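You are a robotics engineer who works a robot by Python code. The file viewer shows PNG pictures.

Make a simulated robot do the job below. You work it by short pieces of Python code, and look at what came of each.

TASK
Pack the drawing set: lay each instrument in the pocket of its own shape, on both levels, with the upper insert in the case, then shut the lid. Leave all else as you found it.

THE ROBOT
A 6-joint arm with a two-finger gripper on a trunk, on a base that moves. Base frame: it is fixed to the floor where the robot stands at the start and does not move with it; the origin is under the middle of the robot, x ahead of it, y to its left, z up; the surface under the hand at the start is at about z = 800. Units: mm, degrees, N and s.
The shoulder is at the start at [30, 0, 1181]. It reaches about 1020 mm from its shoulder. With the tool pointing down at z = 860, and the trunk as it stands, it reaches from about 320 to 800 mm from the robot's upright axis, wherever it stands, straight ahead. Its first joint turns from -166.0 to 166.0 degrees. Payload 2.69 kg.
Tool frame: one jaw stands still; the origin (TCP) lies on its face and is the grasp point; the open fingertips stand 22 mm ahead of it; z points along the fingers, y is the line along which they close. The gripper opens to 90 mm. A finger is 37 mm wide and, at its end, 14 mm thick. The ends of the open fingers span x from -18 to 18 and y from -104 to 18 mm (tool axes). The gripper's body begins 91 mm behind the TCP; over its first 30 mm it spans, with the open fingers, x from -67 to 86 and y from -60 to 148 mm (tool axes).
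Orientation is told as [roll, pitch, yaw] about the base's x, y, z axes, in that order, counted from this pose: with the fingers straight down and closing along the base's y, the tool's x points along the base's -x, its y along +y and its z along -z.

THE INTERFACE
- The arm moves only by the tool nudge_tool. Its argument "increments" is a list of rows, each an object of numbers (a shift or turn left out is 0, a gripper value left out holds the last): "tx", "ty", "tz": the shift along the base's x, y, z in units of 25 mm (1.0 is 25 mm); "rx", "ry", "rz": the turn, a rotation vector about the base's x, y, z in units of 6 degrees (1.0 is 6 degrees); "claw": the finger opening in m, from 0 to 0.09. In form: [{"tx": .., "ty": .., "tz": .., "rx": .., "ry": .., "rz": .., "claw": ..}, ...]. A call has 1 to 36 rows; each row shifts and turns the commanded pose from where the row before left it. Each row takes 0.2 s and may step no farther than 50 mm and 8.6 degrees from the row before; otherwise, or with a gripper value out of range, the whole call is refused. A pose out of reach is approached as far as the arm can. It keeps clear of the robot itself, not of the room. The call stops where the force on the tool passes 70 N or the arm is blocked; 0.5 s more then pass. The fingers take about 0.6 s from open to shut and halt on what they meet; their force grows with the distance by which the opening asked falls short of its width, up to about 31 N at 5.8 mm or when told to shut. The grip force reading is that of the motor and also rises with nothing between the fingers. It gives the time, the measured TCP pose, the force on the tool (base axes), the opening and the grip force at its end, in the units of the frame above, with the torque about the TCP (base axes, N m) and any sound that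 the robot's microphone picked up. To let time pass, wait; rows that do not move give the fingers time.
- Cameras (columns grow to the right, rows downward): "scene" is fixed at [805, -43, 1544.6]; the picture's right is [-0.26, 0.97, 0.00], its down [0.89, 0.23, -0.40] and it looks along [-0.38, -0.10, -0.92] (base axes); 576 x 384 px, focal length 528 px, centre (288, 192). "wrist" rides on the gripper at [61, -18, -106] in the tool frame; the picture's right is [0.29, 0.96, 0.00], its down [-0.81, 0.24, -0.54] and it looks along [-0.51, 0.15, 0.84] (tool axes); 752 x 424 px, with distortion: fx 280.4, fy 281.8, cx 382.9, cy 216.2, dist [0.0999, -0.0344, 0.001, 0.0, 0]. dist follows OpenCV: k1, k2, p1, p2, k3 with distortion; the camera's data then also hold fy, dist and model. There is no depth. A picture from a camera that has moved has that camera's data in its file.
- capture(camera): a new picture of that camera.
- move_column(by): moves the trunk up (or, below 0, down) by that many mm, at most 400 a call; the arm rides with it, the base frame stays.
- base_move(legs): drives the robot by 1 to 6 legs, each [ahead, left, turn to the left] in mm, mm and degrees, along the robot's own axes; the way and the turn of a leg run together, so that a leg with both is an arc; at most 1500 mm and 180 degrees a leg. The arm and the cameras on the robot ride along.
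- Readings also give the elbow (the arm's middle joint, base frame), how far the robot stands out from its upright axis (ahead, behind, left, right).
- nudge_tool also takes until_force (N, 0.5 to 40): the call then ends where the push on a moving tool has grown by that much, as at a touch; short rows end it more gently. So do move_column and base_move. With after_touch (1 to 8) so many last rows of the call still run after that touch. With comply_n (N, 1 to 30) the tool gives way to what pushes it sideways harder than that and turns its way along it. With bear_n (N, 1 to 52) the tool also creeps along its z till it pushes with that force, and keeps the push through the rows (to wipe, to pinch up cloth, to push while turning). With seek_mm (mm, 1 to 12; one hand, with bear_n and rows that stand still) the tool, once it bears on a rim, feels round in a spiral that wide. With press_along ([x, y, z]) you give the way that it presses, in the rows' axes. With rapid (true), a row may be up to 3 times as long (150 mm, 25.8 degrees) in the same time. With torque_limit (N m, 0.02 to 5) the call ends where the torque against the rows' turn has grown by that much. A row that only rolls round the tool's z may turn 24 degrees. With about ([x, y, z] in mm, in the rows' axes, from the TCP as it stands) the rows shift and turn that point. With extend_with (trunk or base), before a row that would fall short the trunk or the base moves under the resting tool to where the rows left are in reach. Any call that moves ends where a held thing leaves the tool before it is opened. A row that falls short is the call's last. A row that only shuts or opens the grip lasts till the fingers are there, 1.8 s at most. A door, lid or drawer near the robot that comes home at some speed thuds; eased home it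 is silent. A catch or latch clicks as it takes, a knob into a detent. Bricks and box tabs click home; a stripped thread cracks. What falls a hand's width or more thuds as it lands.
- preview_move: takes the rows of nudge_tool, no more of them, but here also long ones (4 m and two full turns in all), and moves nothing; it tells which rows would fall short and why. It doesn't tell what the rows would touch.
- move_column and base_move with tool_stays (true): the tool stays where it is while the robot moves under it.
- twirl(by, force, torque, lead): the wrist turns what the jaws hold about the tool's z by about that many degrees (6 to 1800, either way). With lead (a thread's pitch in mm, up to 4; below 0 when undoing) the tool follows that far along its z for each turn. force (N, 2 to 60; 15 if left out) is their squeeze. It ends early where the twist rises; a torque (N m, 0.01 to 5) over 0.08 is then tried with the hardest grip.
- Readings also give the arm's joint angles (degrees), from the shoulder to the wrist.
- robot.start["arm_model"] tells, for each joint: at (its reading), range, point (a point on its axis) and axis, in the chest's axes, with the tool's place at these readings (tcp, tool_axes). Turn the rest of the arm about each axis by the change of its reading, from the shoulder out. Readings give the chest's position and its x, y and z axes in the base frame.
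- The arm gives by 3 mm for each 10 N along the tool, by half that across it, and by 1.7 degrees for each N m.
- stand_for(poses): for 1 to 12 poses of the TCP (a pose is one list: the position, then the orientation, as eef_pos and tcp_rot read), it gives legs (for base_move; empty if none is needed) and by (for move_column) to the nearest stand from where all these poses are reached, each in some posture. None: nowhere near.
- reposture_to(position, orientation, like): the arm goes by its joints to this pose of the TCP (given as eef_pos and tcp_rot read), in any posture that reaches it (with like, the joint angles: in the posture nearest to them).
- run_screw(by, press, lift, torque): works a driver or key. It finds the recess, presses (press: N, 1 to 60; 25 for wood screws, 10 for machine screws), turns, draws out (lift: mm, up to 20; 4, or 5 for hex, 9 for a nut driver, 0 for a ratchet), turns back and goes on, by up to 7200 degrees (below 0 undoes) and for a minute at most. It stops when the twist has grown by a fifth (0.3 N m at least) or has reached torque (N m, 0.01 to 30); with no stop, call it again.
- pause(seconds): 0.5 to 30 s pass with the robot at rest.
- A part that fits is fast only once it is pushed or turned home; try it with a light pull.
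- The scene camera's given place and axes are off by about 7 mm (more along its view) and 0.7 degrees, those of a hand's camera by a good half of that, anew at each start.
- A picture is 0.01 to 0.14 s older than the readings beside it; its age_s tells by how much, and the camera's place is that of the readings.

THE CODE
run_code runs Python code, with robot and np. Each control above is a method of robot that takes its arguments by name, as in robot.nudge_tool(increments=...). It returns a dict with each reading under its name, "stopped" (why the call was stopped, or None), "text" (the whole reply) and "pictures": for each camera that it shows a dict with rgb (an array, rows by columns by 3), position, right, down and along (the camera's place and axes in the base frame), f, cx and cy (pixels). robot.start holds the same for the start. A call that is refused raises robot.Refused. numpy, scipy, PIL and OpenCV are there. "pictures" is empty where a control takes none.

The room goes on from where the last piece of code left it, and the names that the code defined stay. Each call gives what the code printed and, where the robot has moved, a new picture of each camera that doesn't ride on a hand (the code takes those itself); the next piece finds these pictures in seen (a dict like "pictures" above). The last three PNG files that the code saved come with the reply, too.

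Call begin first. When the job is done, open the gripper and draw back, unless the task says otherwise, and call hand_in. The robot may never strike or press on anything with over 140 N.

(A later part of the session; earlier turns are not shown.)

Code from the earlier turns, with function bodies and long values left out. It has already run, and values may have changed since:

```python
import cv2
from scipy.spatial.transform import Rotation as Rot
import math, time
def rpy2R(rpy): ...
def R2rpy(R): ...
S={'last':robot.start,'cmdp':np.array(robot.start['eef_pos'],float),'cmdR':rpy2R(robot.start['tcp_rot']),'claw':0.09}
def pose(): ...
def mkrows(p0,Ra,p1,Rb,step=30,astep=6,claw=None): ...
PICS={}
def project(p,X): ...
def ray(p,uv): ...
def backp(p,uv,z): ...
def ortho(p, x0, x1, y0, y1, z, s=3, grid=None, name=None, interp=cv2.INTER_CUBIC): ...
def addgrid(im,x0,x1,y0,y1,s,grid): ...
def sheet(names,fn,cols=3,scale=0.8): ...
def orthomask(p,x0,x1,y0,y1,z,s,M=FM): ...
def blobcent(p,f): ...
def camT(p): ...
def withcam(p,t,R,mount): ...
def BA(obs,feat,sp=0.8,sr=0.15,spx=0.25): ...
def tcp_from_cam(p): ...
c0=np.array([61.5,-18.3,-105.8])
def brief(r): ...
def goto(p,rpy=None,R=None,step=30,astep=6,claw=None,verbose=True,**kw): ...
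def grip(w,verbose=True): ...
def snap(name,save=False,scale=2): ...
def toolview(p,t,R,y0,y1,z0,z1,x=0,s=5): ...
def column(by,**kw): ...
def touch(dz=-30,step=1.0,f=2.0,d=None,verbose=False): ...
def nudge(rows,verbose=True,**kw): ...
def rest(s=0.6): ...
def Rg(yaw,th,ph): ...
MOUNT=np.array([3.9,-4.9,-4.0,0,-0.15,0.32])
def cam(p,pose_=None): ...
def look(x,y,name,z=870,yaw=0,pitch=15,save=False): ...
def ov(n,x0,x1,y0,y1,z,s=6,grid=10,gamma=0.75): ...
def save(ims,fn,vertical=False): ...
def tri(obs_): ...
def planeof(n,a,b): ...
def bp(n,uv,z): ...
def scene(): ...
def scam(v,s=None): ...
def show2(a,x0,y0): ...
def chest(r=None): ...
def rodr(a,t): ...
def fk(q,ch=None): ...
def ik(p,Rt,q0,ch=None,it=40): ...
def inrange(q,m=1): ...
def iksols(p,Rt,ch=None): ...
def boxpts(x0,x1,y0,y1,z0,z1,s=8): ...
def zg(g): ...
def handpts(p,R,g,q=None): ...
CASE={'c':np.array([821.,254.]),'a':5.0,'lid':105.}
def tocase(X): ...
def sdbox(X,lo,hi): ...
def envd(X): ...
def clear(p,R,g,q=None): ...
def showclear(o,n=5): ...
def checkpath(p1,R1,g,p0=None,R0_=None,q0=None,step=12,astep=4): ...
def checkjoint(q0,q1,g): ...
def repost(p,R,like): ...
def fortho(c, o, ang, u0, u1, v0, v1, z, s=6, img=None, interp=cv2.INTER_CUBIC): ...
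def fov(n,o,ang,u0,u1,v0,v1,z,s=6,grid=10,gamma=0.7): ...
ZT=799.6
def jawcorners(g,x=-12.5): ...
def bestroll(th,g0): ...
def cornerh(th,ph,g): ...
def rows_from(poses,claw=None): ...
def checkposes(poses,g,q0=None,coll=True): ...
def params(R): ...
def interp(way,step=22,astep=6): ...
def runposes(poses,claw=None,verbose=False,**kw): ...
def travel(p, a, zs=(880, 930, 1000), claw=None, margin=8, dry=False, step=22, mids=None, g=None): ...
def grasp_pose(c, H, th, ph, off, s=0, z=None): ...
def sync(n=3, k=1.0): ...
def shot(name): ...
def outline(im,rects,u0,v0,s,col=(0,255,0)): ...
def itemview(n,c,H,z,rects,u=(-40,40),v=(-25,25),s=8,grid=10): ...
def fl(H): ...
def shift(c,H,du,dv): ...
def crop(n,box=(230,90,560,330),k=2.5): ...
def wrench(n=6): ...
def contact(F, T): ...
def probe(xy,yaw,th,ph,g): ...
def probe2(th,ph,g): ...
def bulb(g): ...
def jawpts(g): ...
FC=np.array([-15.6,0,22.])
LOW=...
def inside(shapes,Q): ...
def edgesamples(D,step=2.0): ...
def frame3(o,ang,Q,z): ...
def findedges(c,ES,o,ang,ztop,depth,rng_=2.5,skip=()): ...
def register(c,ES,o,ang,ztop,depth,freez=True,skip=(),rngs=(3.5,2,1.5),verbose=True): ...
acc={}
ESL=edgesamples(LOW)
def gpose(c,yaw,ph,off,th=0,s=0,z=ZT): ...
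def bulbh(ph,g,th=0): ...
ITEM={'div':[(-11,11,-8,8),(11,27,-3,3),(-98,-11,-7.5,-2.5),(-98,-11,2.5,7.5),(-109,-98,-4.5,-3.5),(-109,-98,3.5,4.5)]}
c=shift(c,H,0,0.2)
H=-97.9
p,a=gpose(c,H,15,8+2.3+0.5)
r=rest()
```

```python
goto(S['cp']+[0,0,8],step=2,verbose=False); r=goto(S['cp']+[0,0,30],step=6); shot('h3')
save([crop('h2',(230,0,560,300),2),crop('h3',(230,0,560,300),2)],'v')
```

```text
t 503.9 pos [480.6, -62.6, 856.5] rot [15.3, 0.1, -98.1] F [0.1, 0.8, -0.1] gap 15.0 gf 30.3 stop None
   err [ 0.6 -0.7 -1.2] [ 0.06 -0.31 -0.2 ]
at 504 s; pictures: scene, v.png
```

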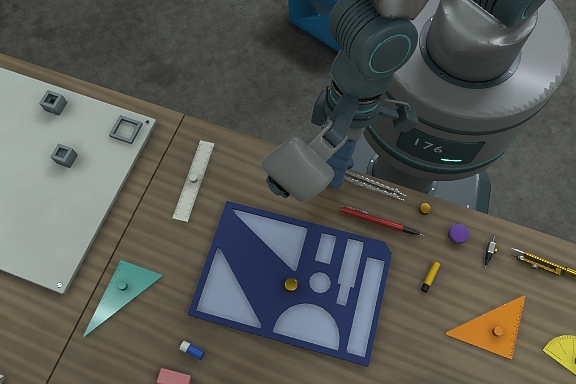

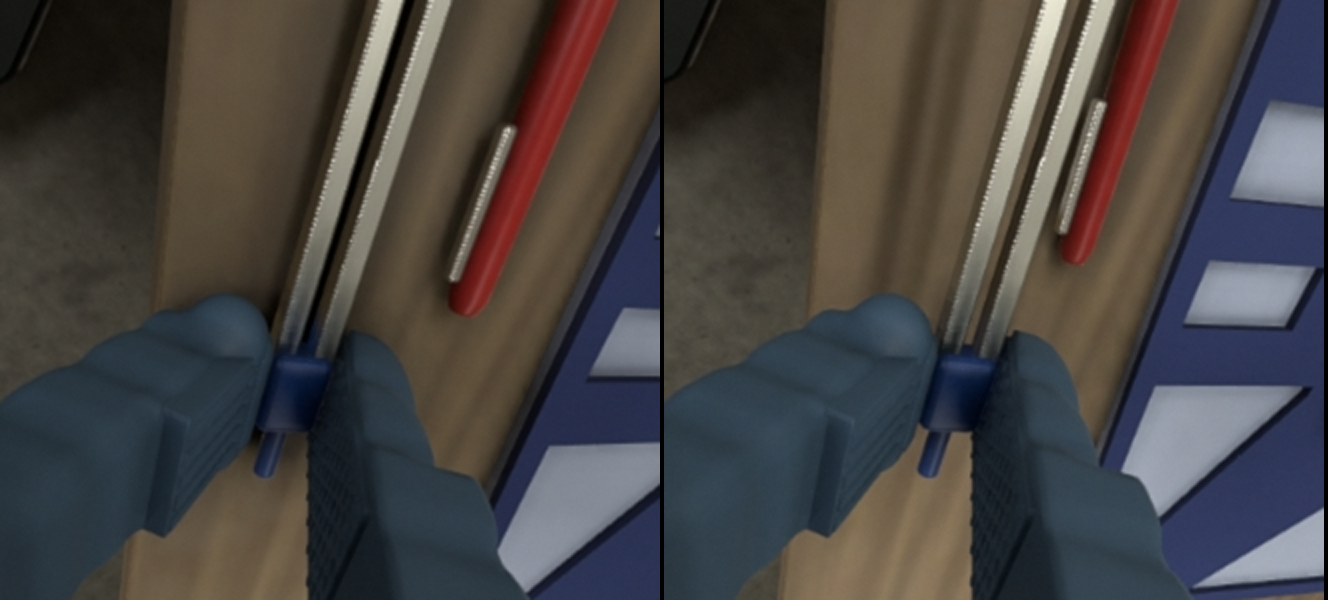

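```python
HOLD={}
def sethold(c,H,ptcp,R,zbase=ZT):
    # item frame (origin on its underside) relative to the tool
    M=Rot.from_euler('z',H,degrees=True).as_matrix()
    HOLD['t']=R.T@(np.array([c[0],c[1],zbase])-ptcp); HOLD['R']=R.T@M
def itempose():
    o=S['cp']+S['cR']@HOLD['t']; M=S['cR']@HOLD['R']; return o,math.degrees(math.atan2(M[1,0],M[0,0]))
def toolfor(o,H):
    R=Rot.from_euler('z',H,degrees=True).as_matrix()@HOLD['R'].T
    return np.array(o,float)-R@HOLD['t'],R
def fixhold(du,dv,dH=0,dz=0):
    HOLD['t']=HOLD['t']+HOLD['R']@np.array([du,dv,dz]); HOLD['R']=HOLD['R']@Rot.from_euler('z',dH,degrees=True).as_matrix()
def holdview(n,rects,h,u,v=(-22,22),s=8):
    p=PICS[n]; t,R=p['cmd']; o=t+R@HOLD['t']; M=R@HOLD['R']; H=math.degrees(math.atan2(M[1,0],M[0,0]))
    return itemview(n,o[:2],H,o[2]+h,rects,u,v,s)
def regcase(n,skip=()):
    out=register(cam(PICS[n]),ESL,CASE['c'],CASE['a'],812,3.8,skip=skip)
    return out[0]
def target(reg,uv,dz):
    return frame3(reg[:2],reg[2],np.array(uv,float),reg[3]+dz),reg[2]
pick_p=np.array([p[0],p[1],822.0]); sethold(c,H,pick_p,Rg(*a))
o,Ht=target([*CASE['c'],CASE['a'],812],(33.7,48.3),8); pt,Rt=toolfor(o,Ht)
print(pt,params(Rt),showclear(clear(pt,Rt,18)))
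travel(pt,params(Rt),zs=(885,930),step=18); print(sync(k=0.6),S['last']['finger_gap']); shot('p'); reg=regcase('p')
save([holdview('p',ITEM['div'],4.5,(-85,35),s=7),outline(fov('p',reg[:2],reg[2],-55,65,20,75,reg[3],7),LOW['div'],-55,20,7),PICS['p']['rgb']],'v')
```

```text
[849.86 310.17 842.4 ] [ 4.96 -0.   15.  ] [(('jaw', 'cfloor'), 7.3), (('fix', 'cfloor'), 9.1), (('jaw', 'table'), 19.7), (('fix', 'table'), 21.5), (('body', 'lid'), 28.8)]
(array([0.1 , 0.69, 1.1 ]), array([ 0.11, -0.13, -0.26])) 15.0
reg [820.56 253.87   5.08 811.67  -0.04] n 359 nu 19 mad 0.04
at 512 s; pictures: scene, v.png
```

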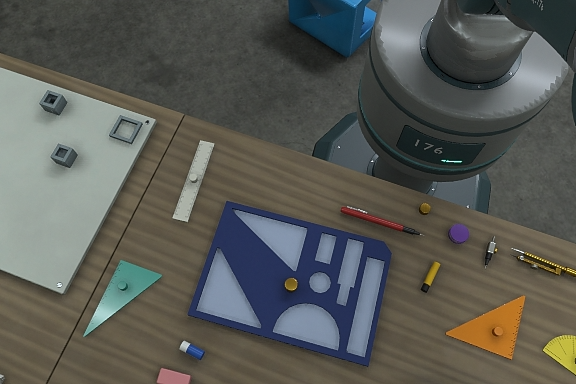

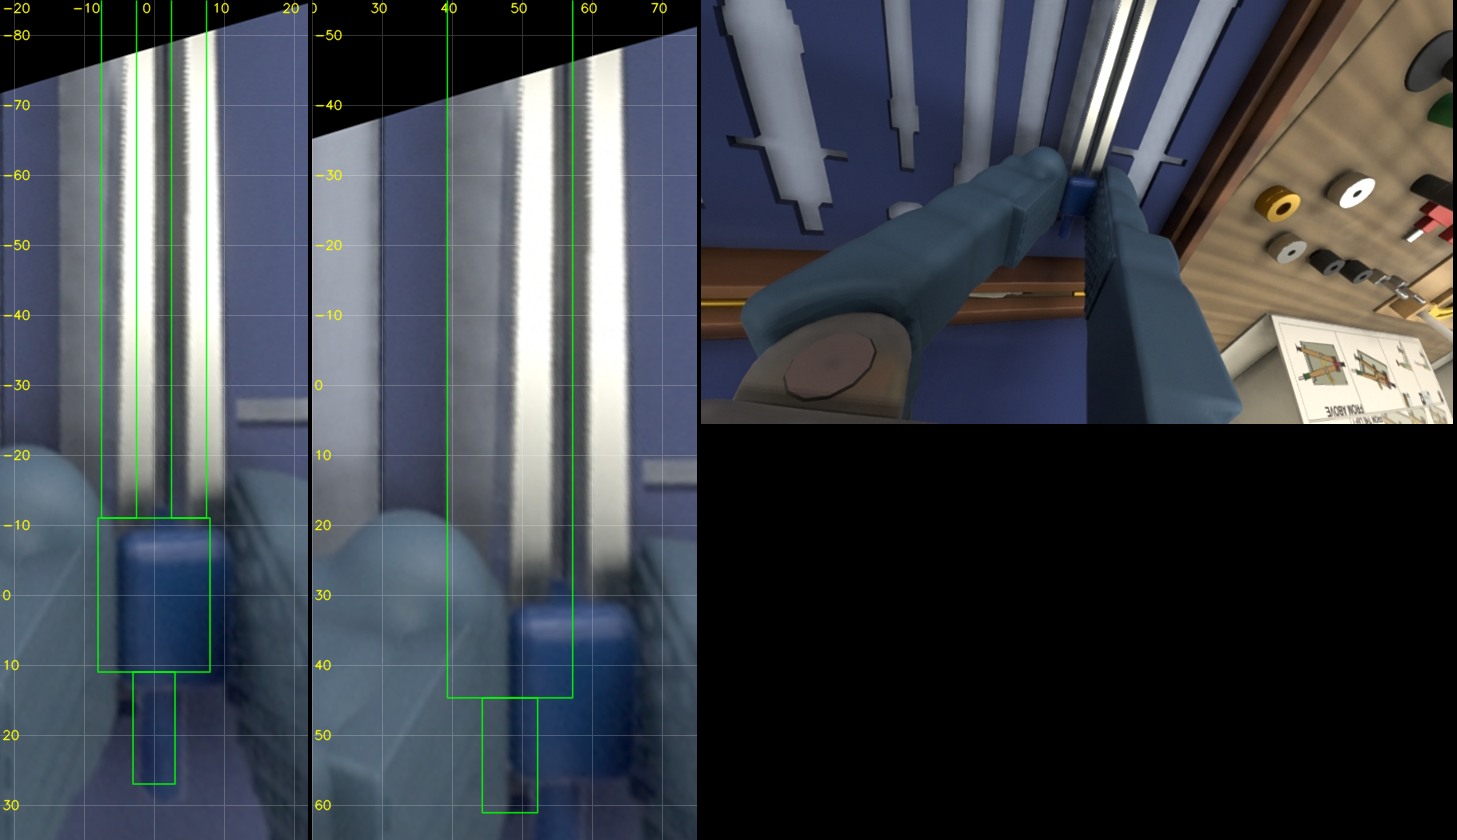

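```python
fixhold(1.0,0.9,0.2)
o,Ht=target(reg,(33.7,48.3),4); pt,Rt=toolfor(o,Ht)
goto(pt,R=Rt,verbose=False)
r=touch(-10,step=0.5,f=1.5); r=rest(); brief(r); shot('p1'); print(S['cp'],PICS['p1']['tcp_cam'][0]); reg1=regcase('p1')
PICS['h1']['best']=(pick_p,Rg(*a))
save([itemview('h1',c,H,805,ITEM['div'],u=(-85,35),v=(-22,22),s=7),outline(fov('p1',reg1[:2],reg1[2],-55,65,20,75,reg1[3],7),LOW['div'],-55,20,7),itemview('p1',frame3(reg1[:2],reg1[2],(33.7,48.3),0)[:2],reg1[2],itempose()[0][2]+5.4,ITEM['div'],u=(-85,35),v=(-22,22),s=7)],'v')
```

```text
t 515.7 pos [847.7, 307.5, 833.8] rot [15.1, -0.2, 4.7] F [1.2, -0.8, 0.2] gap 15.0 gf 31.0 stop None
   > mean force: [0.21, -0.1, -0.11]
[848.5  309.06 833.6 ] [848.08 308.91 832.58]
reg [820.96 254.65   5.12 811.93  -0.05] n 323 nu 19 mad 0.03
at 516 s; pictures: scene, v.png
```

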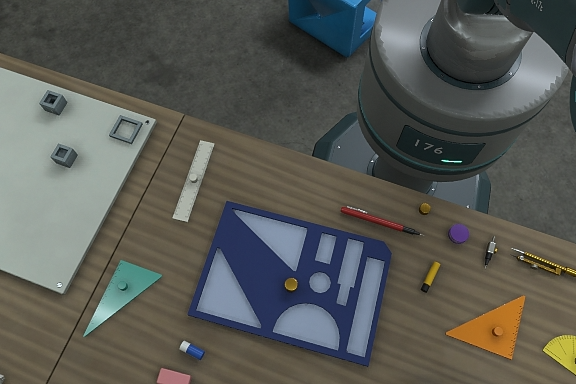

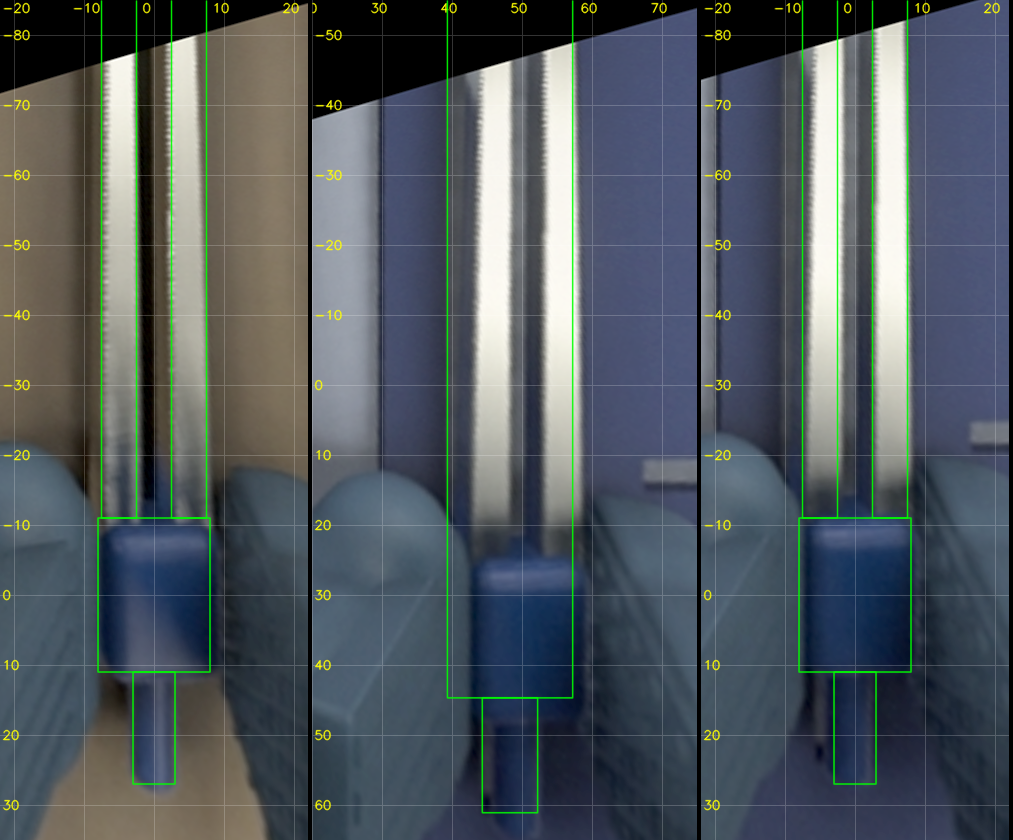

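```python
def release(g,back=0.0,up=35):
    grip(g,False); r=rest(0.5)
    f,l=fl(params(S['cR'])[0])
    goto(S['cp']+l*back+[0,0,1.5],step=1,verbose=False)
    goto(S['cp']+[0,0,12],step=4,verbose=False); goto(S['cp']+[0,0,up-12],step=10,verbose=False)
def checkview(name,keys,h=1.2,skip=(),s=5,box=(-92,92,-128,128)):
    shot(name); reg=regcase(name,skip)
    im=fov(name,reg[:2],reg[2],*box,reg[3]+h,s,grid=None)
    for k in keys: im=outline(im,LOW[k],box[0],box[2],s)
    return im,reg
goto(S['cp']+[0,0,0.8],verbose=False)
release(19,back=0.7)
travel([835,325,880],[5,14,0],claw=0.06); 
im,reg=checkview('q',['div'],box=(-92,92,10,90),s=6); save([im,PICS['q']['rgb']],'v')
```

```text
reg [820.92 254.46   4.63 812.48  -0.06] n 564 nu 51 mad 0.07
at 522 s; pictures: scene, v.png
```

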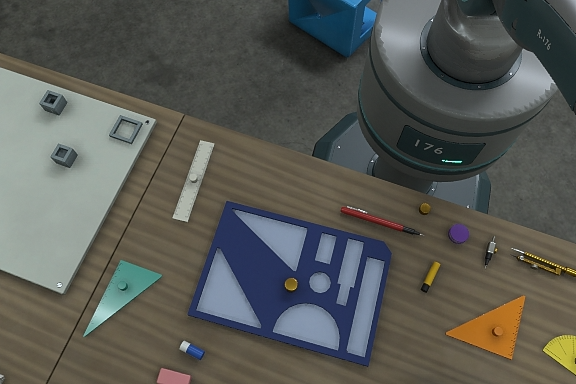

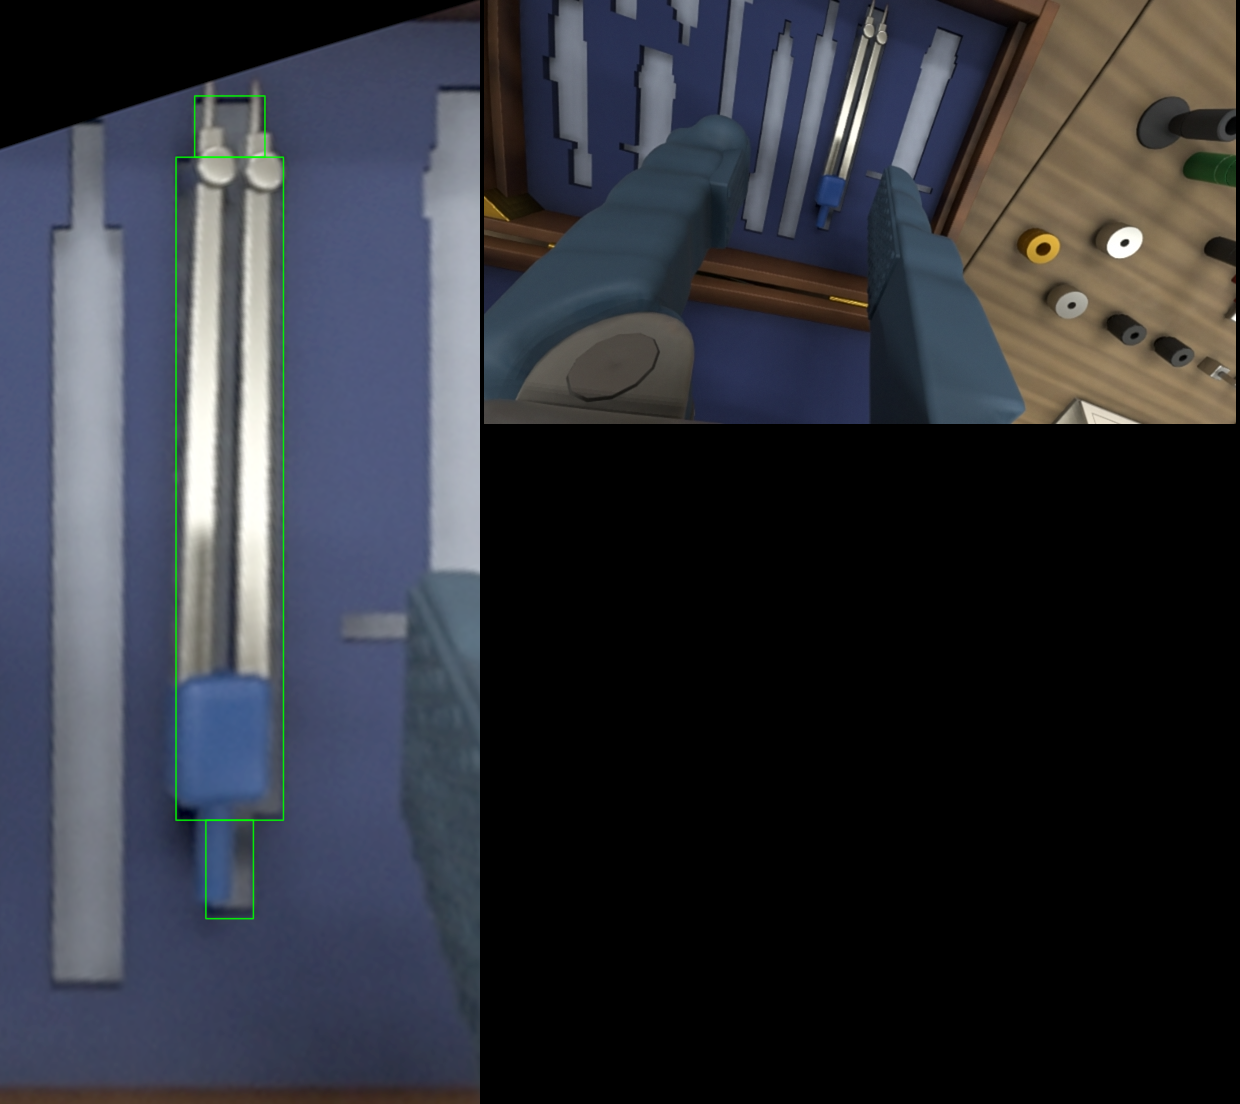

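```python
def tipat(reg,uv,z,yaw=None,g=None):
    # TCP that puts the middle of the fixed fingertip at uv
    yaw=reg[2] if yaw is None else yaw
    X=frame3(reg[:2],reg[2],np.array(uv,float),z); R=Rg(yaw,0,0)
    return X-R@np.array([0,5,22.]),np.array([yaw,0,0])
def casevec(du,dv,a=None):
    f,l=fl(CASE['a'] if a is None else a); return du*f+dv*l
def feel(maxd=14,f=2.0):
    r=touch(-maxd,step=0.5,f=f); r=rest(0.5); return r['eef_pos'][2]-22,r['mean force'],bool(S['cp'][2])
p,a=tipat(reg,(31,46.5),828); travel(p,a,claw=0.004,zs=(860,880)); 
print(feel())
nudge([{'tz':-0.025}],verbose=False); print(rest()['mean force'])
d=casevec(3.2,2.2); r=goto(S['cp']+d,step=0.5,verbose=False); r=rest(); brief(r)
print(feel(6))
goto(S['cp']+[0,0,10],step=4,verbose=False)
travel([835,325,880],[5,14,0],claw=0.06); 
im,reg=checkview('q',['div'],box=(-88,70,25,75),s=6); save([im],'v')
```

```text
(824.2, [-0.1, 0.03, 1.01], True)
[-0.2, 0.1, 1.52]
t 530.1 pos [849.7, 299.8, 845.3] rot [0.0, 0.3, 4.8] F [-1.2, 0.2, 1.3] gap 4.1 gf 0.0 stop None
   > mean force: [-0.13, -0.05, 0.73]
(823.3, [-0.82, 1.26, 2.13], True)
reg [821.8  254.43   4.65 811.15  -0.07] n 565 nu 49 mad 0.06
at 534 s; pictures: scene, v.png
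```

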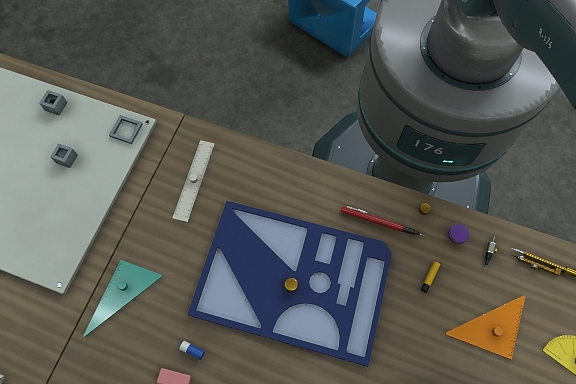

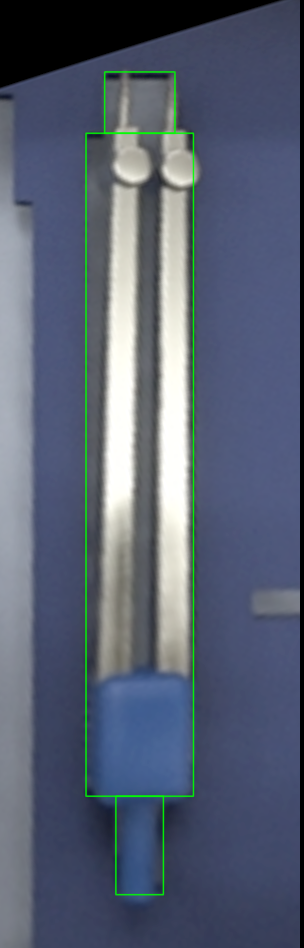

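```python
travel([800,225,865],[5,5,15],claw=0.09); shot('q2'); reg2=regcase('q2')
im=PICS['q2']['rgb']; uv=project(cam(PICS['q2']),frame3(reg2[:2],reg2[2],np.array([[-80,48],[65,48]]),815)); print(uv)
save([outline(fov('q2',reg2[:2],reg2[2],-88,70,25,85,reg2[3],6),LOW['div'],-88,25,6),cv2.resize(im[:330,380:620],None,fx=2.9,fy=2.9,interpolation=cv2.INTER_CUBIC)],'v')
```

```text
reg [822.83 255.03   4.93 812.72  -0.08] n 592 nu 58 mad 0.06
[[507.42 109.75]
 [423.89 286.6 ]]
at 536 s; pictures: scene, v.png
```

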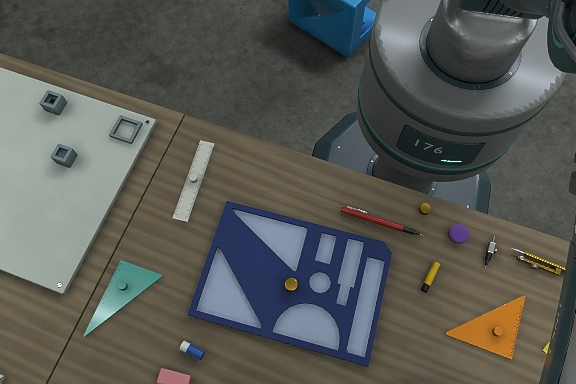

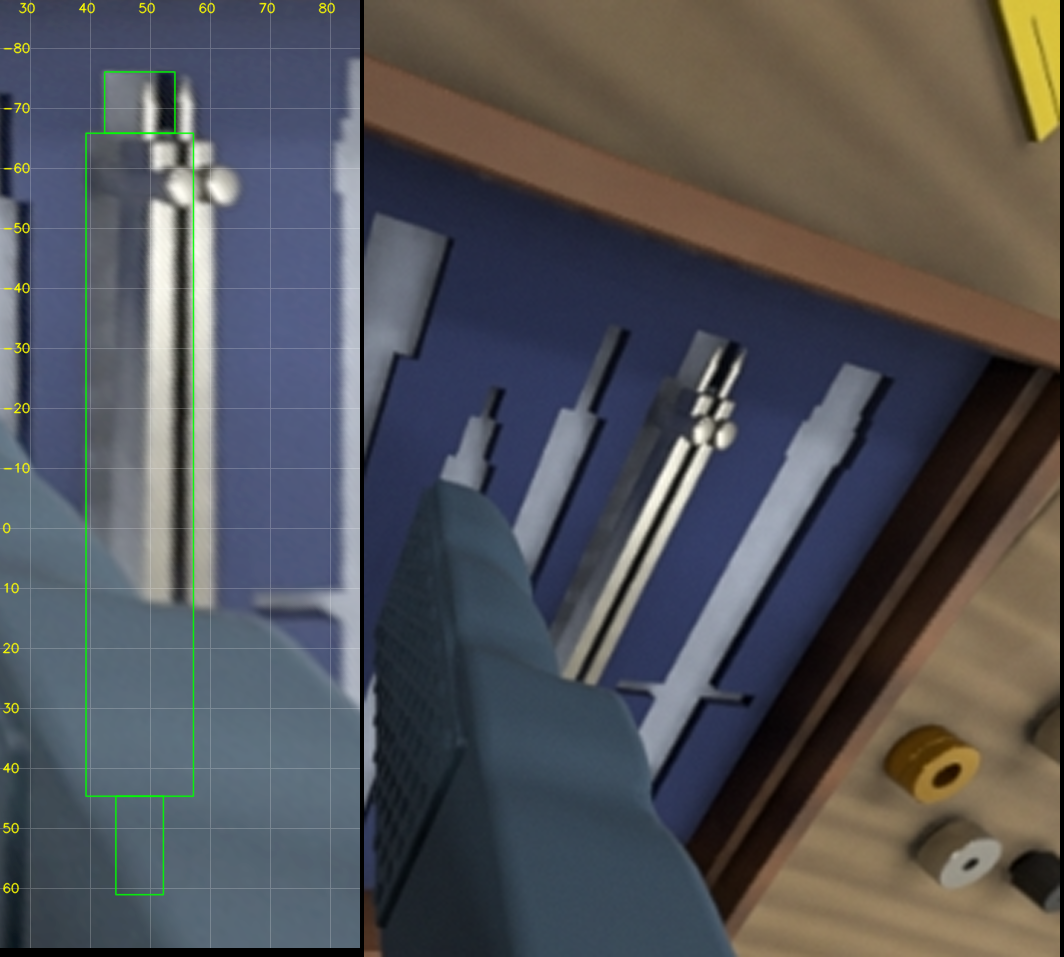

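```python
def drag(uv,d,ztip=828,f=2.0,extra=0.6,yaw=None,step=0.5):
    reg=[*CASE['c'],CASE['a']]
    p,a=tipat(reg,uv,ztip,yaw); travel(p,a,claw=0.004,zs=(860,880)); sync(k=0.7); goto(p,R=Rg(*a),verbose=False)
    z0=feel(16,f); goto(S['cp']-[0,0,extra],verbose=False)
    if np.linalg.norm(d)>0: goto(S['cp']+casevec(*d),step=step,verbose=False)
    F=rest()['mean force']; goto(S['cp']+[0,0,1.5],verbose=False); z1=feel(10,f)
    print('top before',z0[:2],'F after drag',F,'top after',z1[:2])
    goto(S['cp']+[0,0,10],step=4,verbose=False)
drag((33,47.5),(0,2.8))
travel([835,325,880],[5,14,0],claw=0.06); sync(k=0.7)
im,reg=checkview('q',['div'],box=(-88,70,25,75),s=6); save([im],'v')
```

```text
top before (822.5, [-0.16, 0.58, 1.09]) F after drag [-0.29, 0.18, 0.13] top after (820.5, [-0.07, 0.5, 0.04])
reg [820.27 254.27   4.86 811.46  -0.07] n 556 nu 51 mad 0.05
at 551 s; pictures: scene, v.png
```

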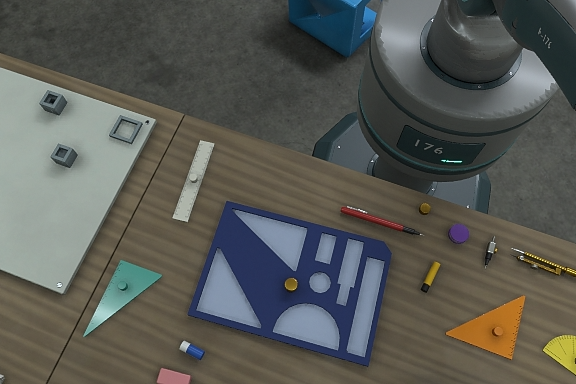

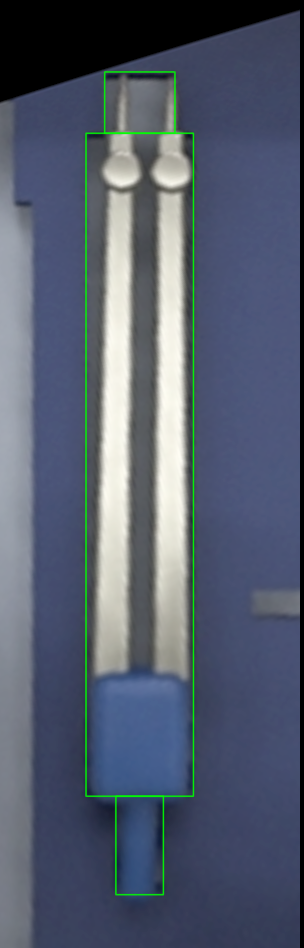

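```python
o1=frame3(reg1[:2],reg1[2],(33.7,48.3),0)[:2]; zu=PICS['p1']['cmd'][0][2]-22.4
save([itemview('h1',c,H,ZT+11,ITEM['div'],u=(-50,35),v=(-16,16),s=8),itemview('h',shift(c,H,0,-0.2),-96.8,ZT+11,ITEM['div'],u=(-50,35),v=(-16,16),s=8),itemview('m3',c,H,ZT+11,ITEM['div'],u=(-50,35),v=(-16,16),s=8),itemview('m4',c,H,ZT+11,ITEM['div'],u=(-50,35),v=(-16,16),s=8),itemview('p1',o1,reg1[2],zu+11,ITEM['div'],u=(-50,35),v=(-16,16),s=8),itemview('q',frame3(reg[:2],reg[2],(33.7,48.3),0)[:2],reg[2],reg[3]-3.8+11,ITEM['div'],u=(-50,35),v=(-16,16),s=8)],'v')
```

```text
at 551 s; pictures: v.png
```

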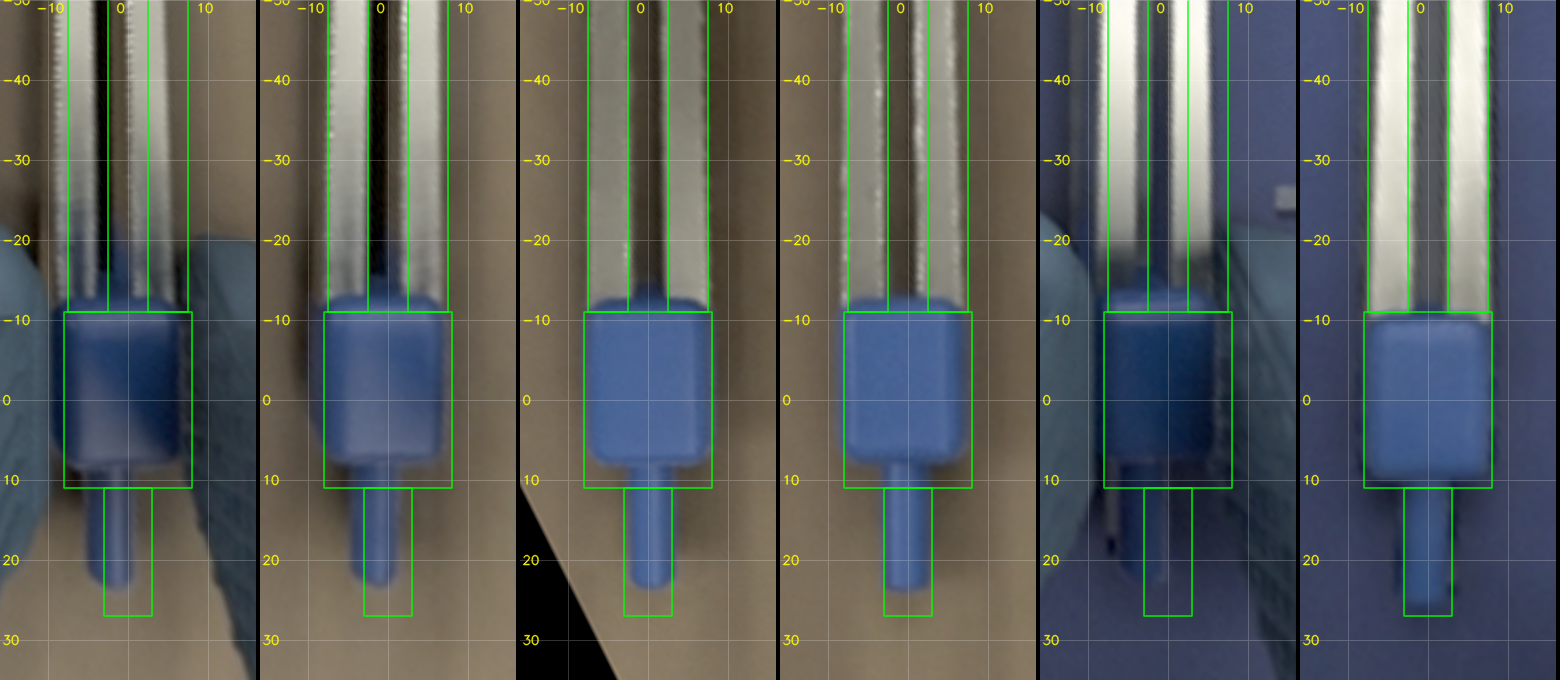

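```python
def basemove(dx,dy,turn=0):
    r=robot.base_move(legs=[[dx,dy,turn]]); S['last']=r; S['cp'],S['cR']=pose(); sync(k=0.5); print('base',r['robot x, y, heading'],r['stopped']); return r
def settle(p,a):
    sync(k=0.7); goto(p,R=Rg(*a),verbose=False)
travel([700,150,940],[0,0,0],zs=(900,))
basemove(27,-90)
ITEM['comp']=[(-10,10,-8,8),(10,26,-3,3),(-118,-10,-8,-2.5),(-118,-10,2.5,8),(-40.2,-38.2,-23,23)]
c=np.array([885,-56.3]); H=88.2
p,a=gpose(c,H,14,8+3+0.5); print(showclear(clear(p,Rg(*a),18)))
travel(p+[0,0,25],a,claw=0.04); settle(p+[0,0,25],a); shot('h')
save([itemview('h',c,H,ZT+11,ITEM['comp'],u=(-85,35),v=(-28,28),s=7),itemview('b0',c,H,ZT+11,ITEM['comp'],u=(-85,35),v=(-28,28),s=7)],'v')
```

```text
base [169.1, 21.2, -0.1] None
[(('jaw', 'table'), -1.3), (('fix', 'table'), 0.0), (('body', 'table'), 78.6), (('arm', 'back'), 93.0), (('body', 'back'), 110.7)]
at 561 s; pictures: scene, v.png
```

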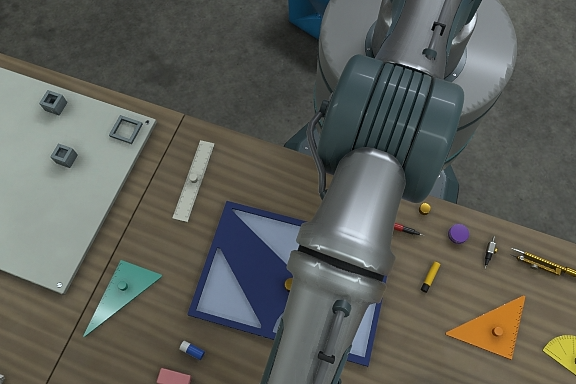

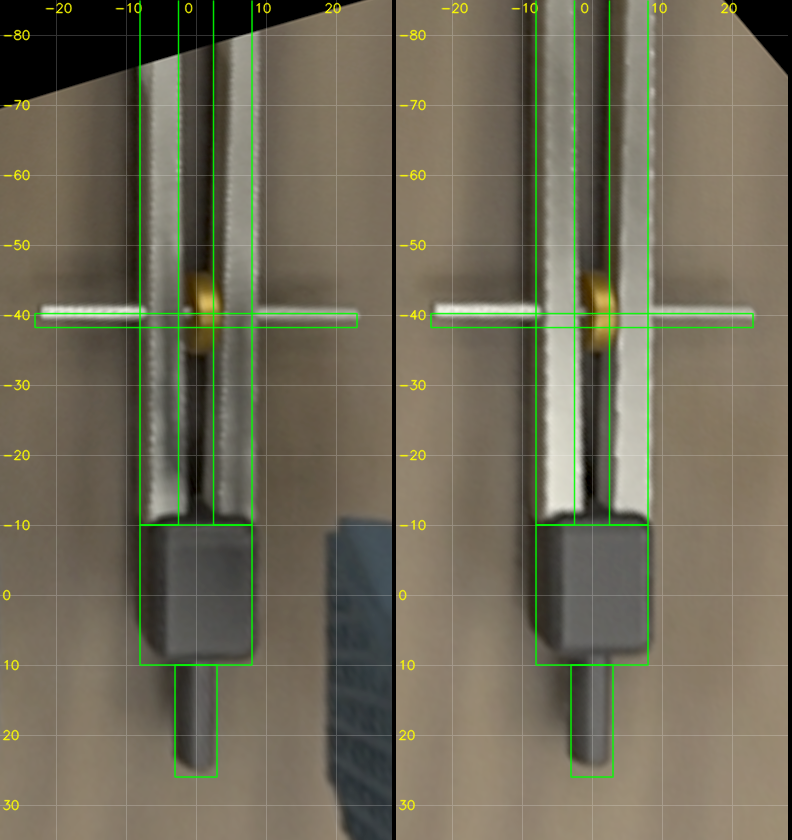

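```python
def pick(p,a,g0,g1,c,H,press=1.2,zbase=ZT,lift=35,pre=8):
    R=Rg(*a); goto(p+[0,0,pre+4],R=R,claw=g0/1000,step=10,verbose=False); grip(g0,False); goto(p+[0,0,pre],verbose=False)
    r=touch(-pre-6,step=0.6,f=2.2); r=rest(0.5); z0=r['eef_pos'][2]; shot('h1')
    goto(S['cp']-[0,0,press],verbose=False)
    grip(g1,False); r=rest(0.5); shot('h2')
    z=(z0+r['eef_pos'][2]+PICS['h1']['tcp_cam'][0][2]+PICS['h2']['tcp_cam'][0][2])/4
    print('touch z',z0,'avg',round(z,2),'planned',p[2].round(2),'gap',r['finger_gap'],'gf',r['grasp_force'],'F',r['mean force'])
    sethold(c,H,np.array([p[0],p[1],z]),R,zbase)
    if lift:
        goto(S['cp']+[0,0,8],step=2,verbose=False); r=goto(S['cp']+[0,0,lift-8],step=6,verbose=False); print('lifted: gap',r['finger_gap'],'gf',r['grasp_force'],r['stopped']); shot('h3')
def hover(uv,dz=8,dH=0,zs=(885,930),**kw):
    o,Ht=target([*CASE['c'],CASE['a'],812],uv,dz); pt,Rt=toolfor(o,Ht+dH); a=params(Rt)
    print(showclear(clear(pt,Rt,S['last']['finger_gap']+4),4))
    travel(pt,a,zs=zs,step=18,**kw); settle(pt,a); shot('p'); print('gap',S['last']['finger_gap']); return regcase('p')
c=shift(c,H,-0.4,1.0); H=87.7
p,a=gpose(c,H,14,8+3+0.3)
pick(p,a,17.5,9,c,H)
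reg=hover((52.2,91.45))
save([holdview('h2',ITEM['comp'],11,(-85,35),(-28,28),s=7),holdview('p',ITEM['comp'],11,(-85,35),(-28,28),s=7),PICS['p']['rgb']],'v')
```

```text
touch z 821.6 avg 820.91 planned 820.95 gap 15.1 gf 30.4 F [-0.41, -0.38, 3.35]
lifted: gap 15.1 gf 30.4 None
[(('jaw', 'cfloor'), 6.2), (('fix', 'cleft'), 7.8), (('fix', 'cfloor'), 8.0), (('jaw', 'table'), 18.6)]
gap 15.1
reg [821.12 255.15   5.24 811.39  -0.02] n 193 nu 7 mad 0.03
at 578 s; pictures: scene, v.png
```

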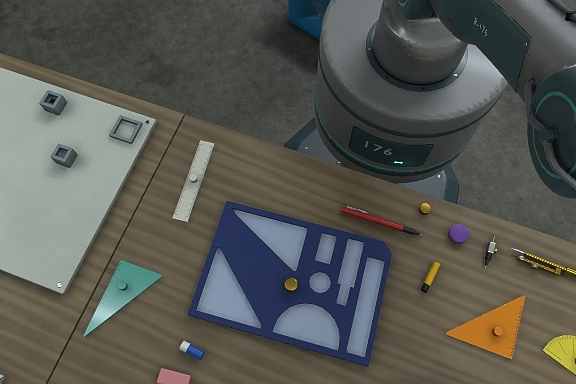

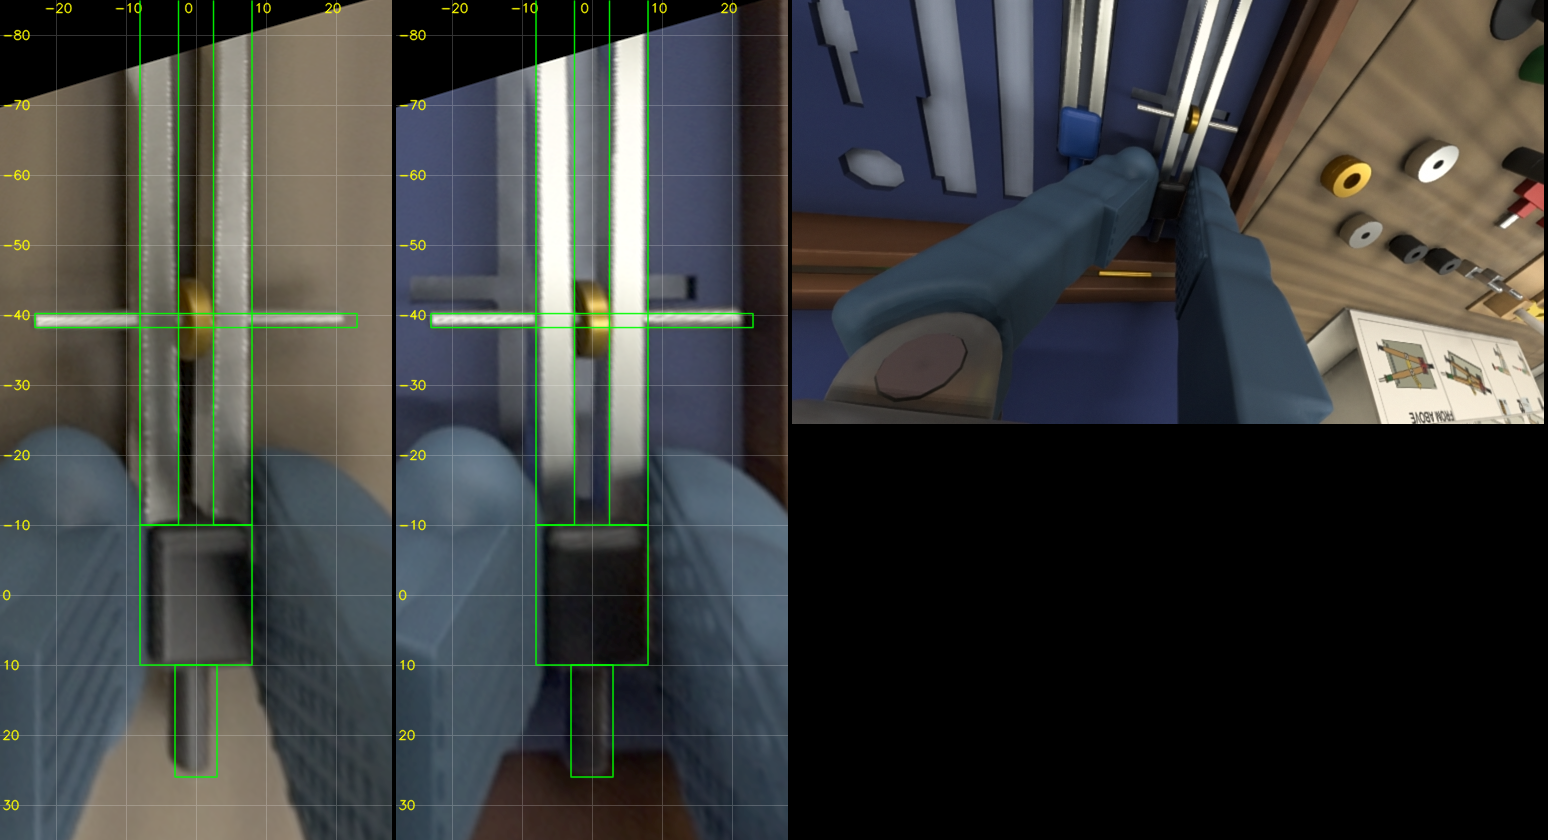

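```python
def place(reg,uv,g,dH=0,back=0.6,pre=3.5,f=2.0,lift=0.6,rel=True):
    o,Ht=target(reg,uv,pre); pt,Rt=toolfor(o,Ht+dH); goto(pt,R=Rt,step=5,verbose=False)
    r=touch(-pre-6,step=0.5,f=f); r=rest(0.5); shot('p1')
    print('underside over insert top at touch',round(itempose()[0][2]-reg[3],1),'F',r['mean force'])
    if rel:
        goto(S['cp']+[0,0,lift],verbose=False); release(g,back)
def check(keys,uv,box,h=1.2,s=6,z=880,yaw=None,skip=()):
    yaw=CASE['a'] if yaw is None else yaw
    R=rpy2R([0,14,yaw]); X=frame3(CASE['c'],CASE['a'],np.array(uv,float),0); off=R@(c0+MOUNT[:3])
    travel([X[0]-off[0],X[1]-off[1],z],[yaw,14,0],claw=0.06); sync(k=0.7)
    im,reg=checkview('q',keys,h=h,box=box,s=s,skip=skip); return im
fixhold(0.8,0.5)
place(reg,(52.2,91.45),19)
im=check(['comp','div'],(-30,80),(-88,88,25,125),s=5); save(im,'v')
```

```text
underside over insert top at touch 0.5 F [-0.12, -0.17, -0.35]
reg [820.68 254.55   5.13 810.57  -0.09] n 394 nu 33 mad 0.06
at 587 s; pictures: scene, v.png
```

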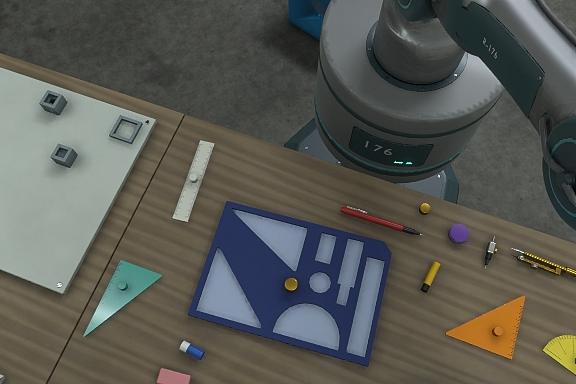

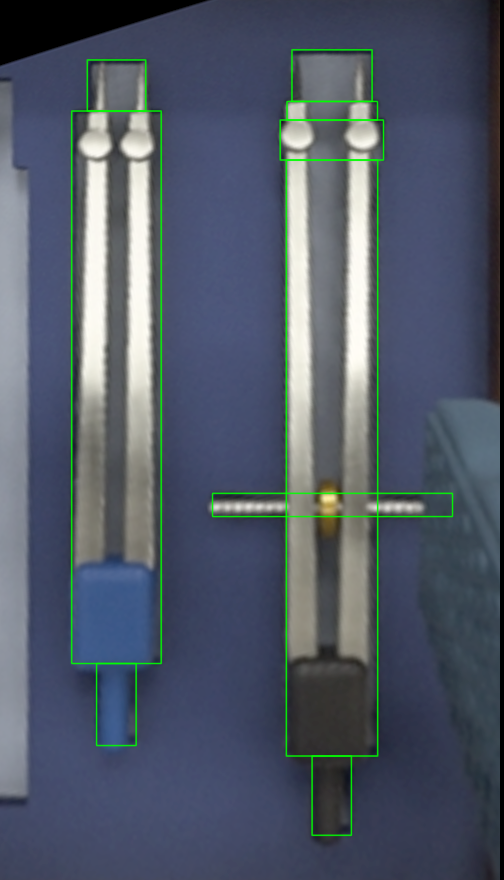

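```python
def top(uv,ztip=828,yaw=None):
    p,a=tipat([*CASE['c'],CASE['a']],uv,ztip,yaw); travel(p,a,claw=0.004,zs=(860,880)); z=feel(16,2.2); z2=snap('_')['tcp_cam'][0][2]-22
    goto(S['cp']+[0,0,10],step=4,verbose=False); print('top',uv,z[0],round(z2,1),z[1])
top((50,91))
ITEM['bow']=[(-10,10,-8,8),(10,26.5,-3,3),(-62,-10,-8,-2.5),(-62,-10,2.5,8),(-16.3,-14.3,-16,16)]
c=np.array([806.5,-115.5]); H=-97
p,a=gpose(c,H,14,8+3+0.3); print(showclear(clear(p,Rg(*a),18)))
travel(p+[0,0,25],a,claw=0.04); settle(p+[0,0,25],a); shot('h')
save([itemview('h',c,H,ZT+11,ITEM['bow'],u=(-85,35),v=(-22,22),s=6)],'v')
```

```text
top (50, 91) 820.7 819.8 [0.55, -0.37, 1.13]
[(('jaw', 'table'), -1.3), (('fix', 'table'), 0.0), (('jaw', 'insert'), 35.9), (('body', 'insert'), 69.2), (('body', 'table'), 78.6)]
at 604 s; pictures: scene, v.png
```

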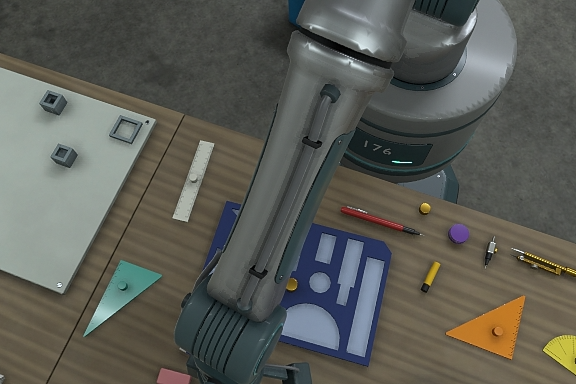

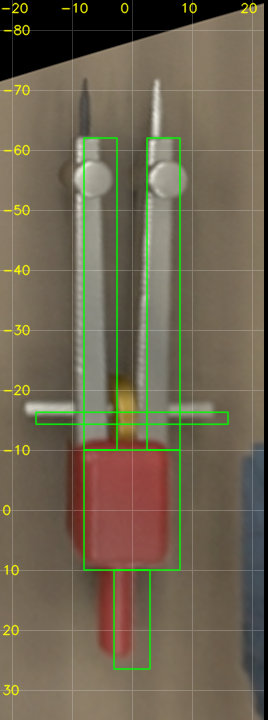

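```python
c=shift(c,H,-0.8,-1.3); H=-97.6
p,a=gpose(c,H,14,8+3+0.3)
pick(p,a,17.5,9,c,H)
reg=hover((53,-61.9))
save([holdview('p',ITEM['bow'],11,(-80,35),(-22,22),s=7),PICS['p']['rgb']],'v')
```

```text
touch z 827.8 avg 827.81 planned 820.95 gap 9.5 gf 0.0 F [0.51, -0.58, 3.28]
lifted: gap 9.5 gf 0.1 None
[(('body', 'lid'), 11.3), (('fix', 'cfloor'), 14.9), (('jaw', 'cfloor'), 15.8), (('fix', 'cfar'), 19.2)]
gap 9.5
reg [820.39 253.77   4.71 812.83  -0.09] n 393 nu 8 mad 0.07
at 620 s; pictures: scene, v.png
```

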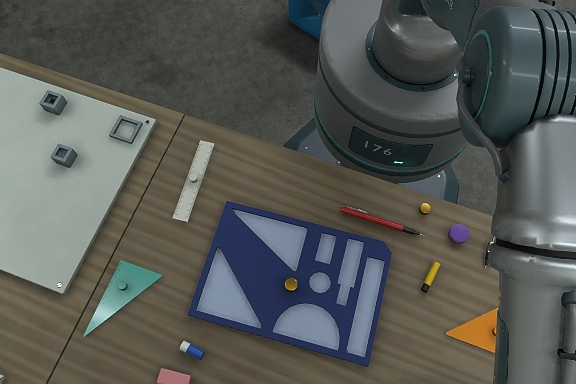

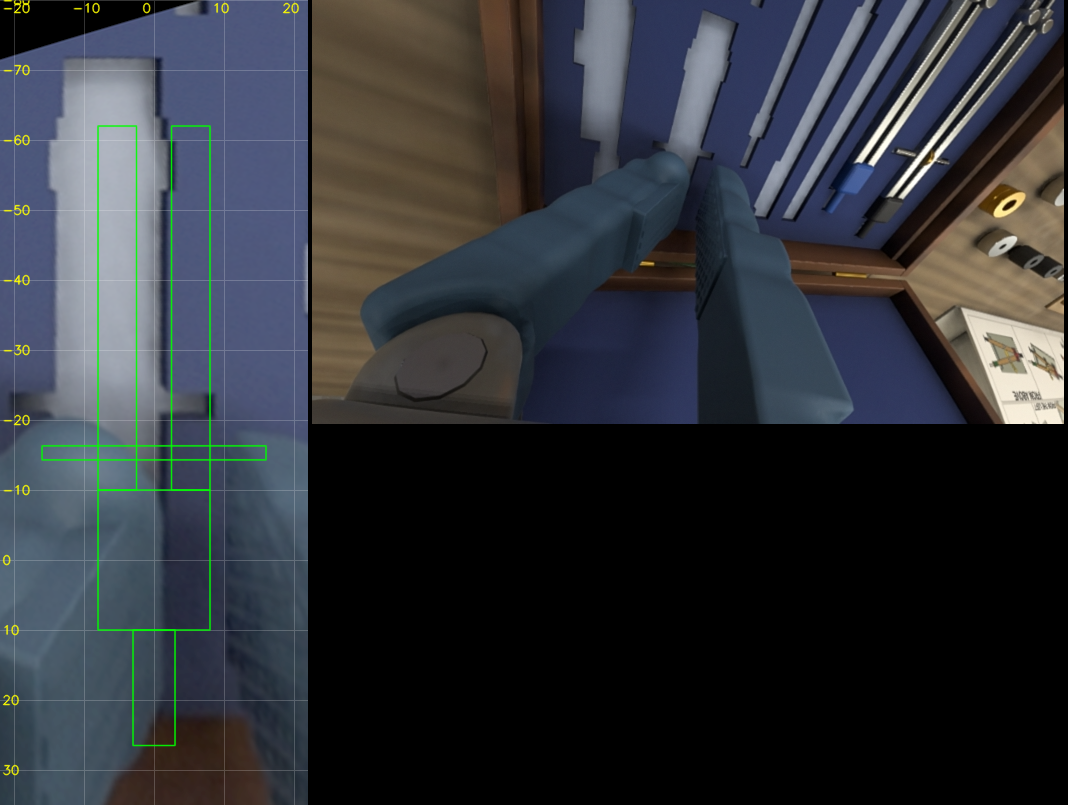

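```python
_pick=pick
def pick(p,a,g0,g1,c,H,press=1.2,zbase=ZT,lift=35,pre=8,tol=2.8):
    R=Rg(*a); goto(p+[0,0,pre+4],R=R,claw=g0/1000,step=10,verbose=False); grip(g0,False); goto(p+[0,0,pre],verbose=False)
    r=touch(-pre-6,step=0.6,f=2.2); r=rest(0.5); z0=r['eef_pos'][2]; shot('h1')
    if z0-p[2]>tol: raise RuntimeError('early touch %.1f vs %.1f'%(z0,p[2]))
    goto(S['cp']-[0,0,press],verbose=False)
    grip(g1,False); r=rest(0.5); shot('h2')
    z=(z0+r['eef_pos'][2]+PICS['h1']['tcp_cam'][0][2]+PICS['h2']['tcp_cam'][0][2])/4
    print('touch z',z0,'avg',round(z,2),'planned',p[2].round(2),'gap',r['finger_gap'],'gf',r['grasp_force'],'F',r['mean force'])
    if r['grasp_force']<5 or r['finger_gap']<2: raise RuntimeError('nothing held')
    sethold(c,H,np.array([p[0],p[1],z]),R,zbase)
    if lift:
        goto(S['cp']+[0,0,8],step=2,verbose=False); r=goto(S['cp']+[0,0,lift-8],step=6,verbose=False); print('lifted: gap',r['finger_gap'],'gf',r['grasp_force'],r['stopped']); shot('h3')
        if r['grasp_force']<5 or r['finger_gap']<2: raise RuntimeError('lost')
p,a=gpose(c,H,14,8+3+0.3,s=4.5)
travel(p+[0,0,25],a,claw=0.04); settle(p+[0,0,25],a); shot('h')
save([itemview('h',c,H,ZT+11,ITEM['bow'],u=(-75,35),v=(-22,22),s=6)],'v')
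```

```text
at 627 s; pictures: scene, v.png
```

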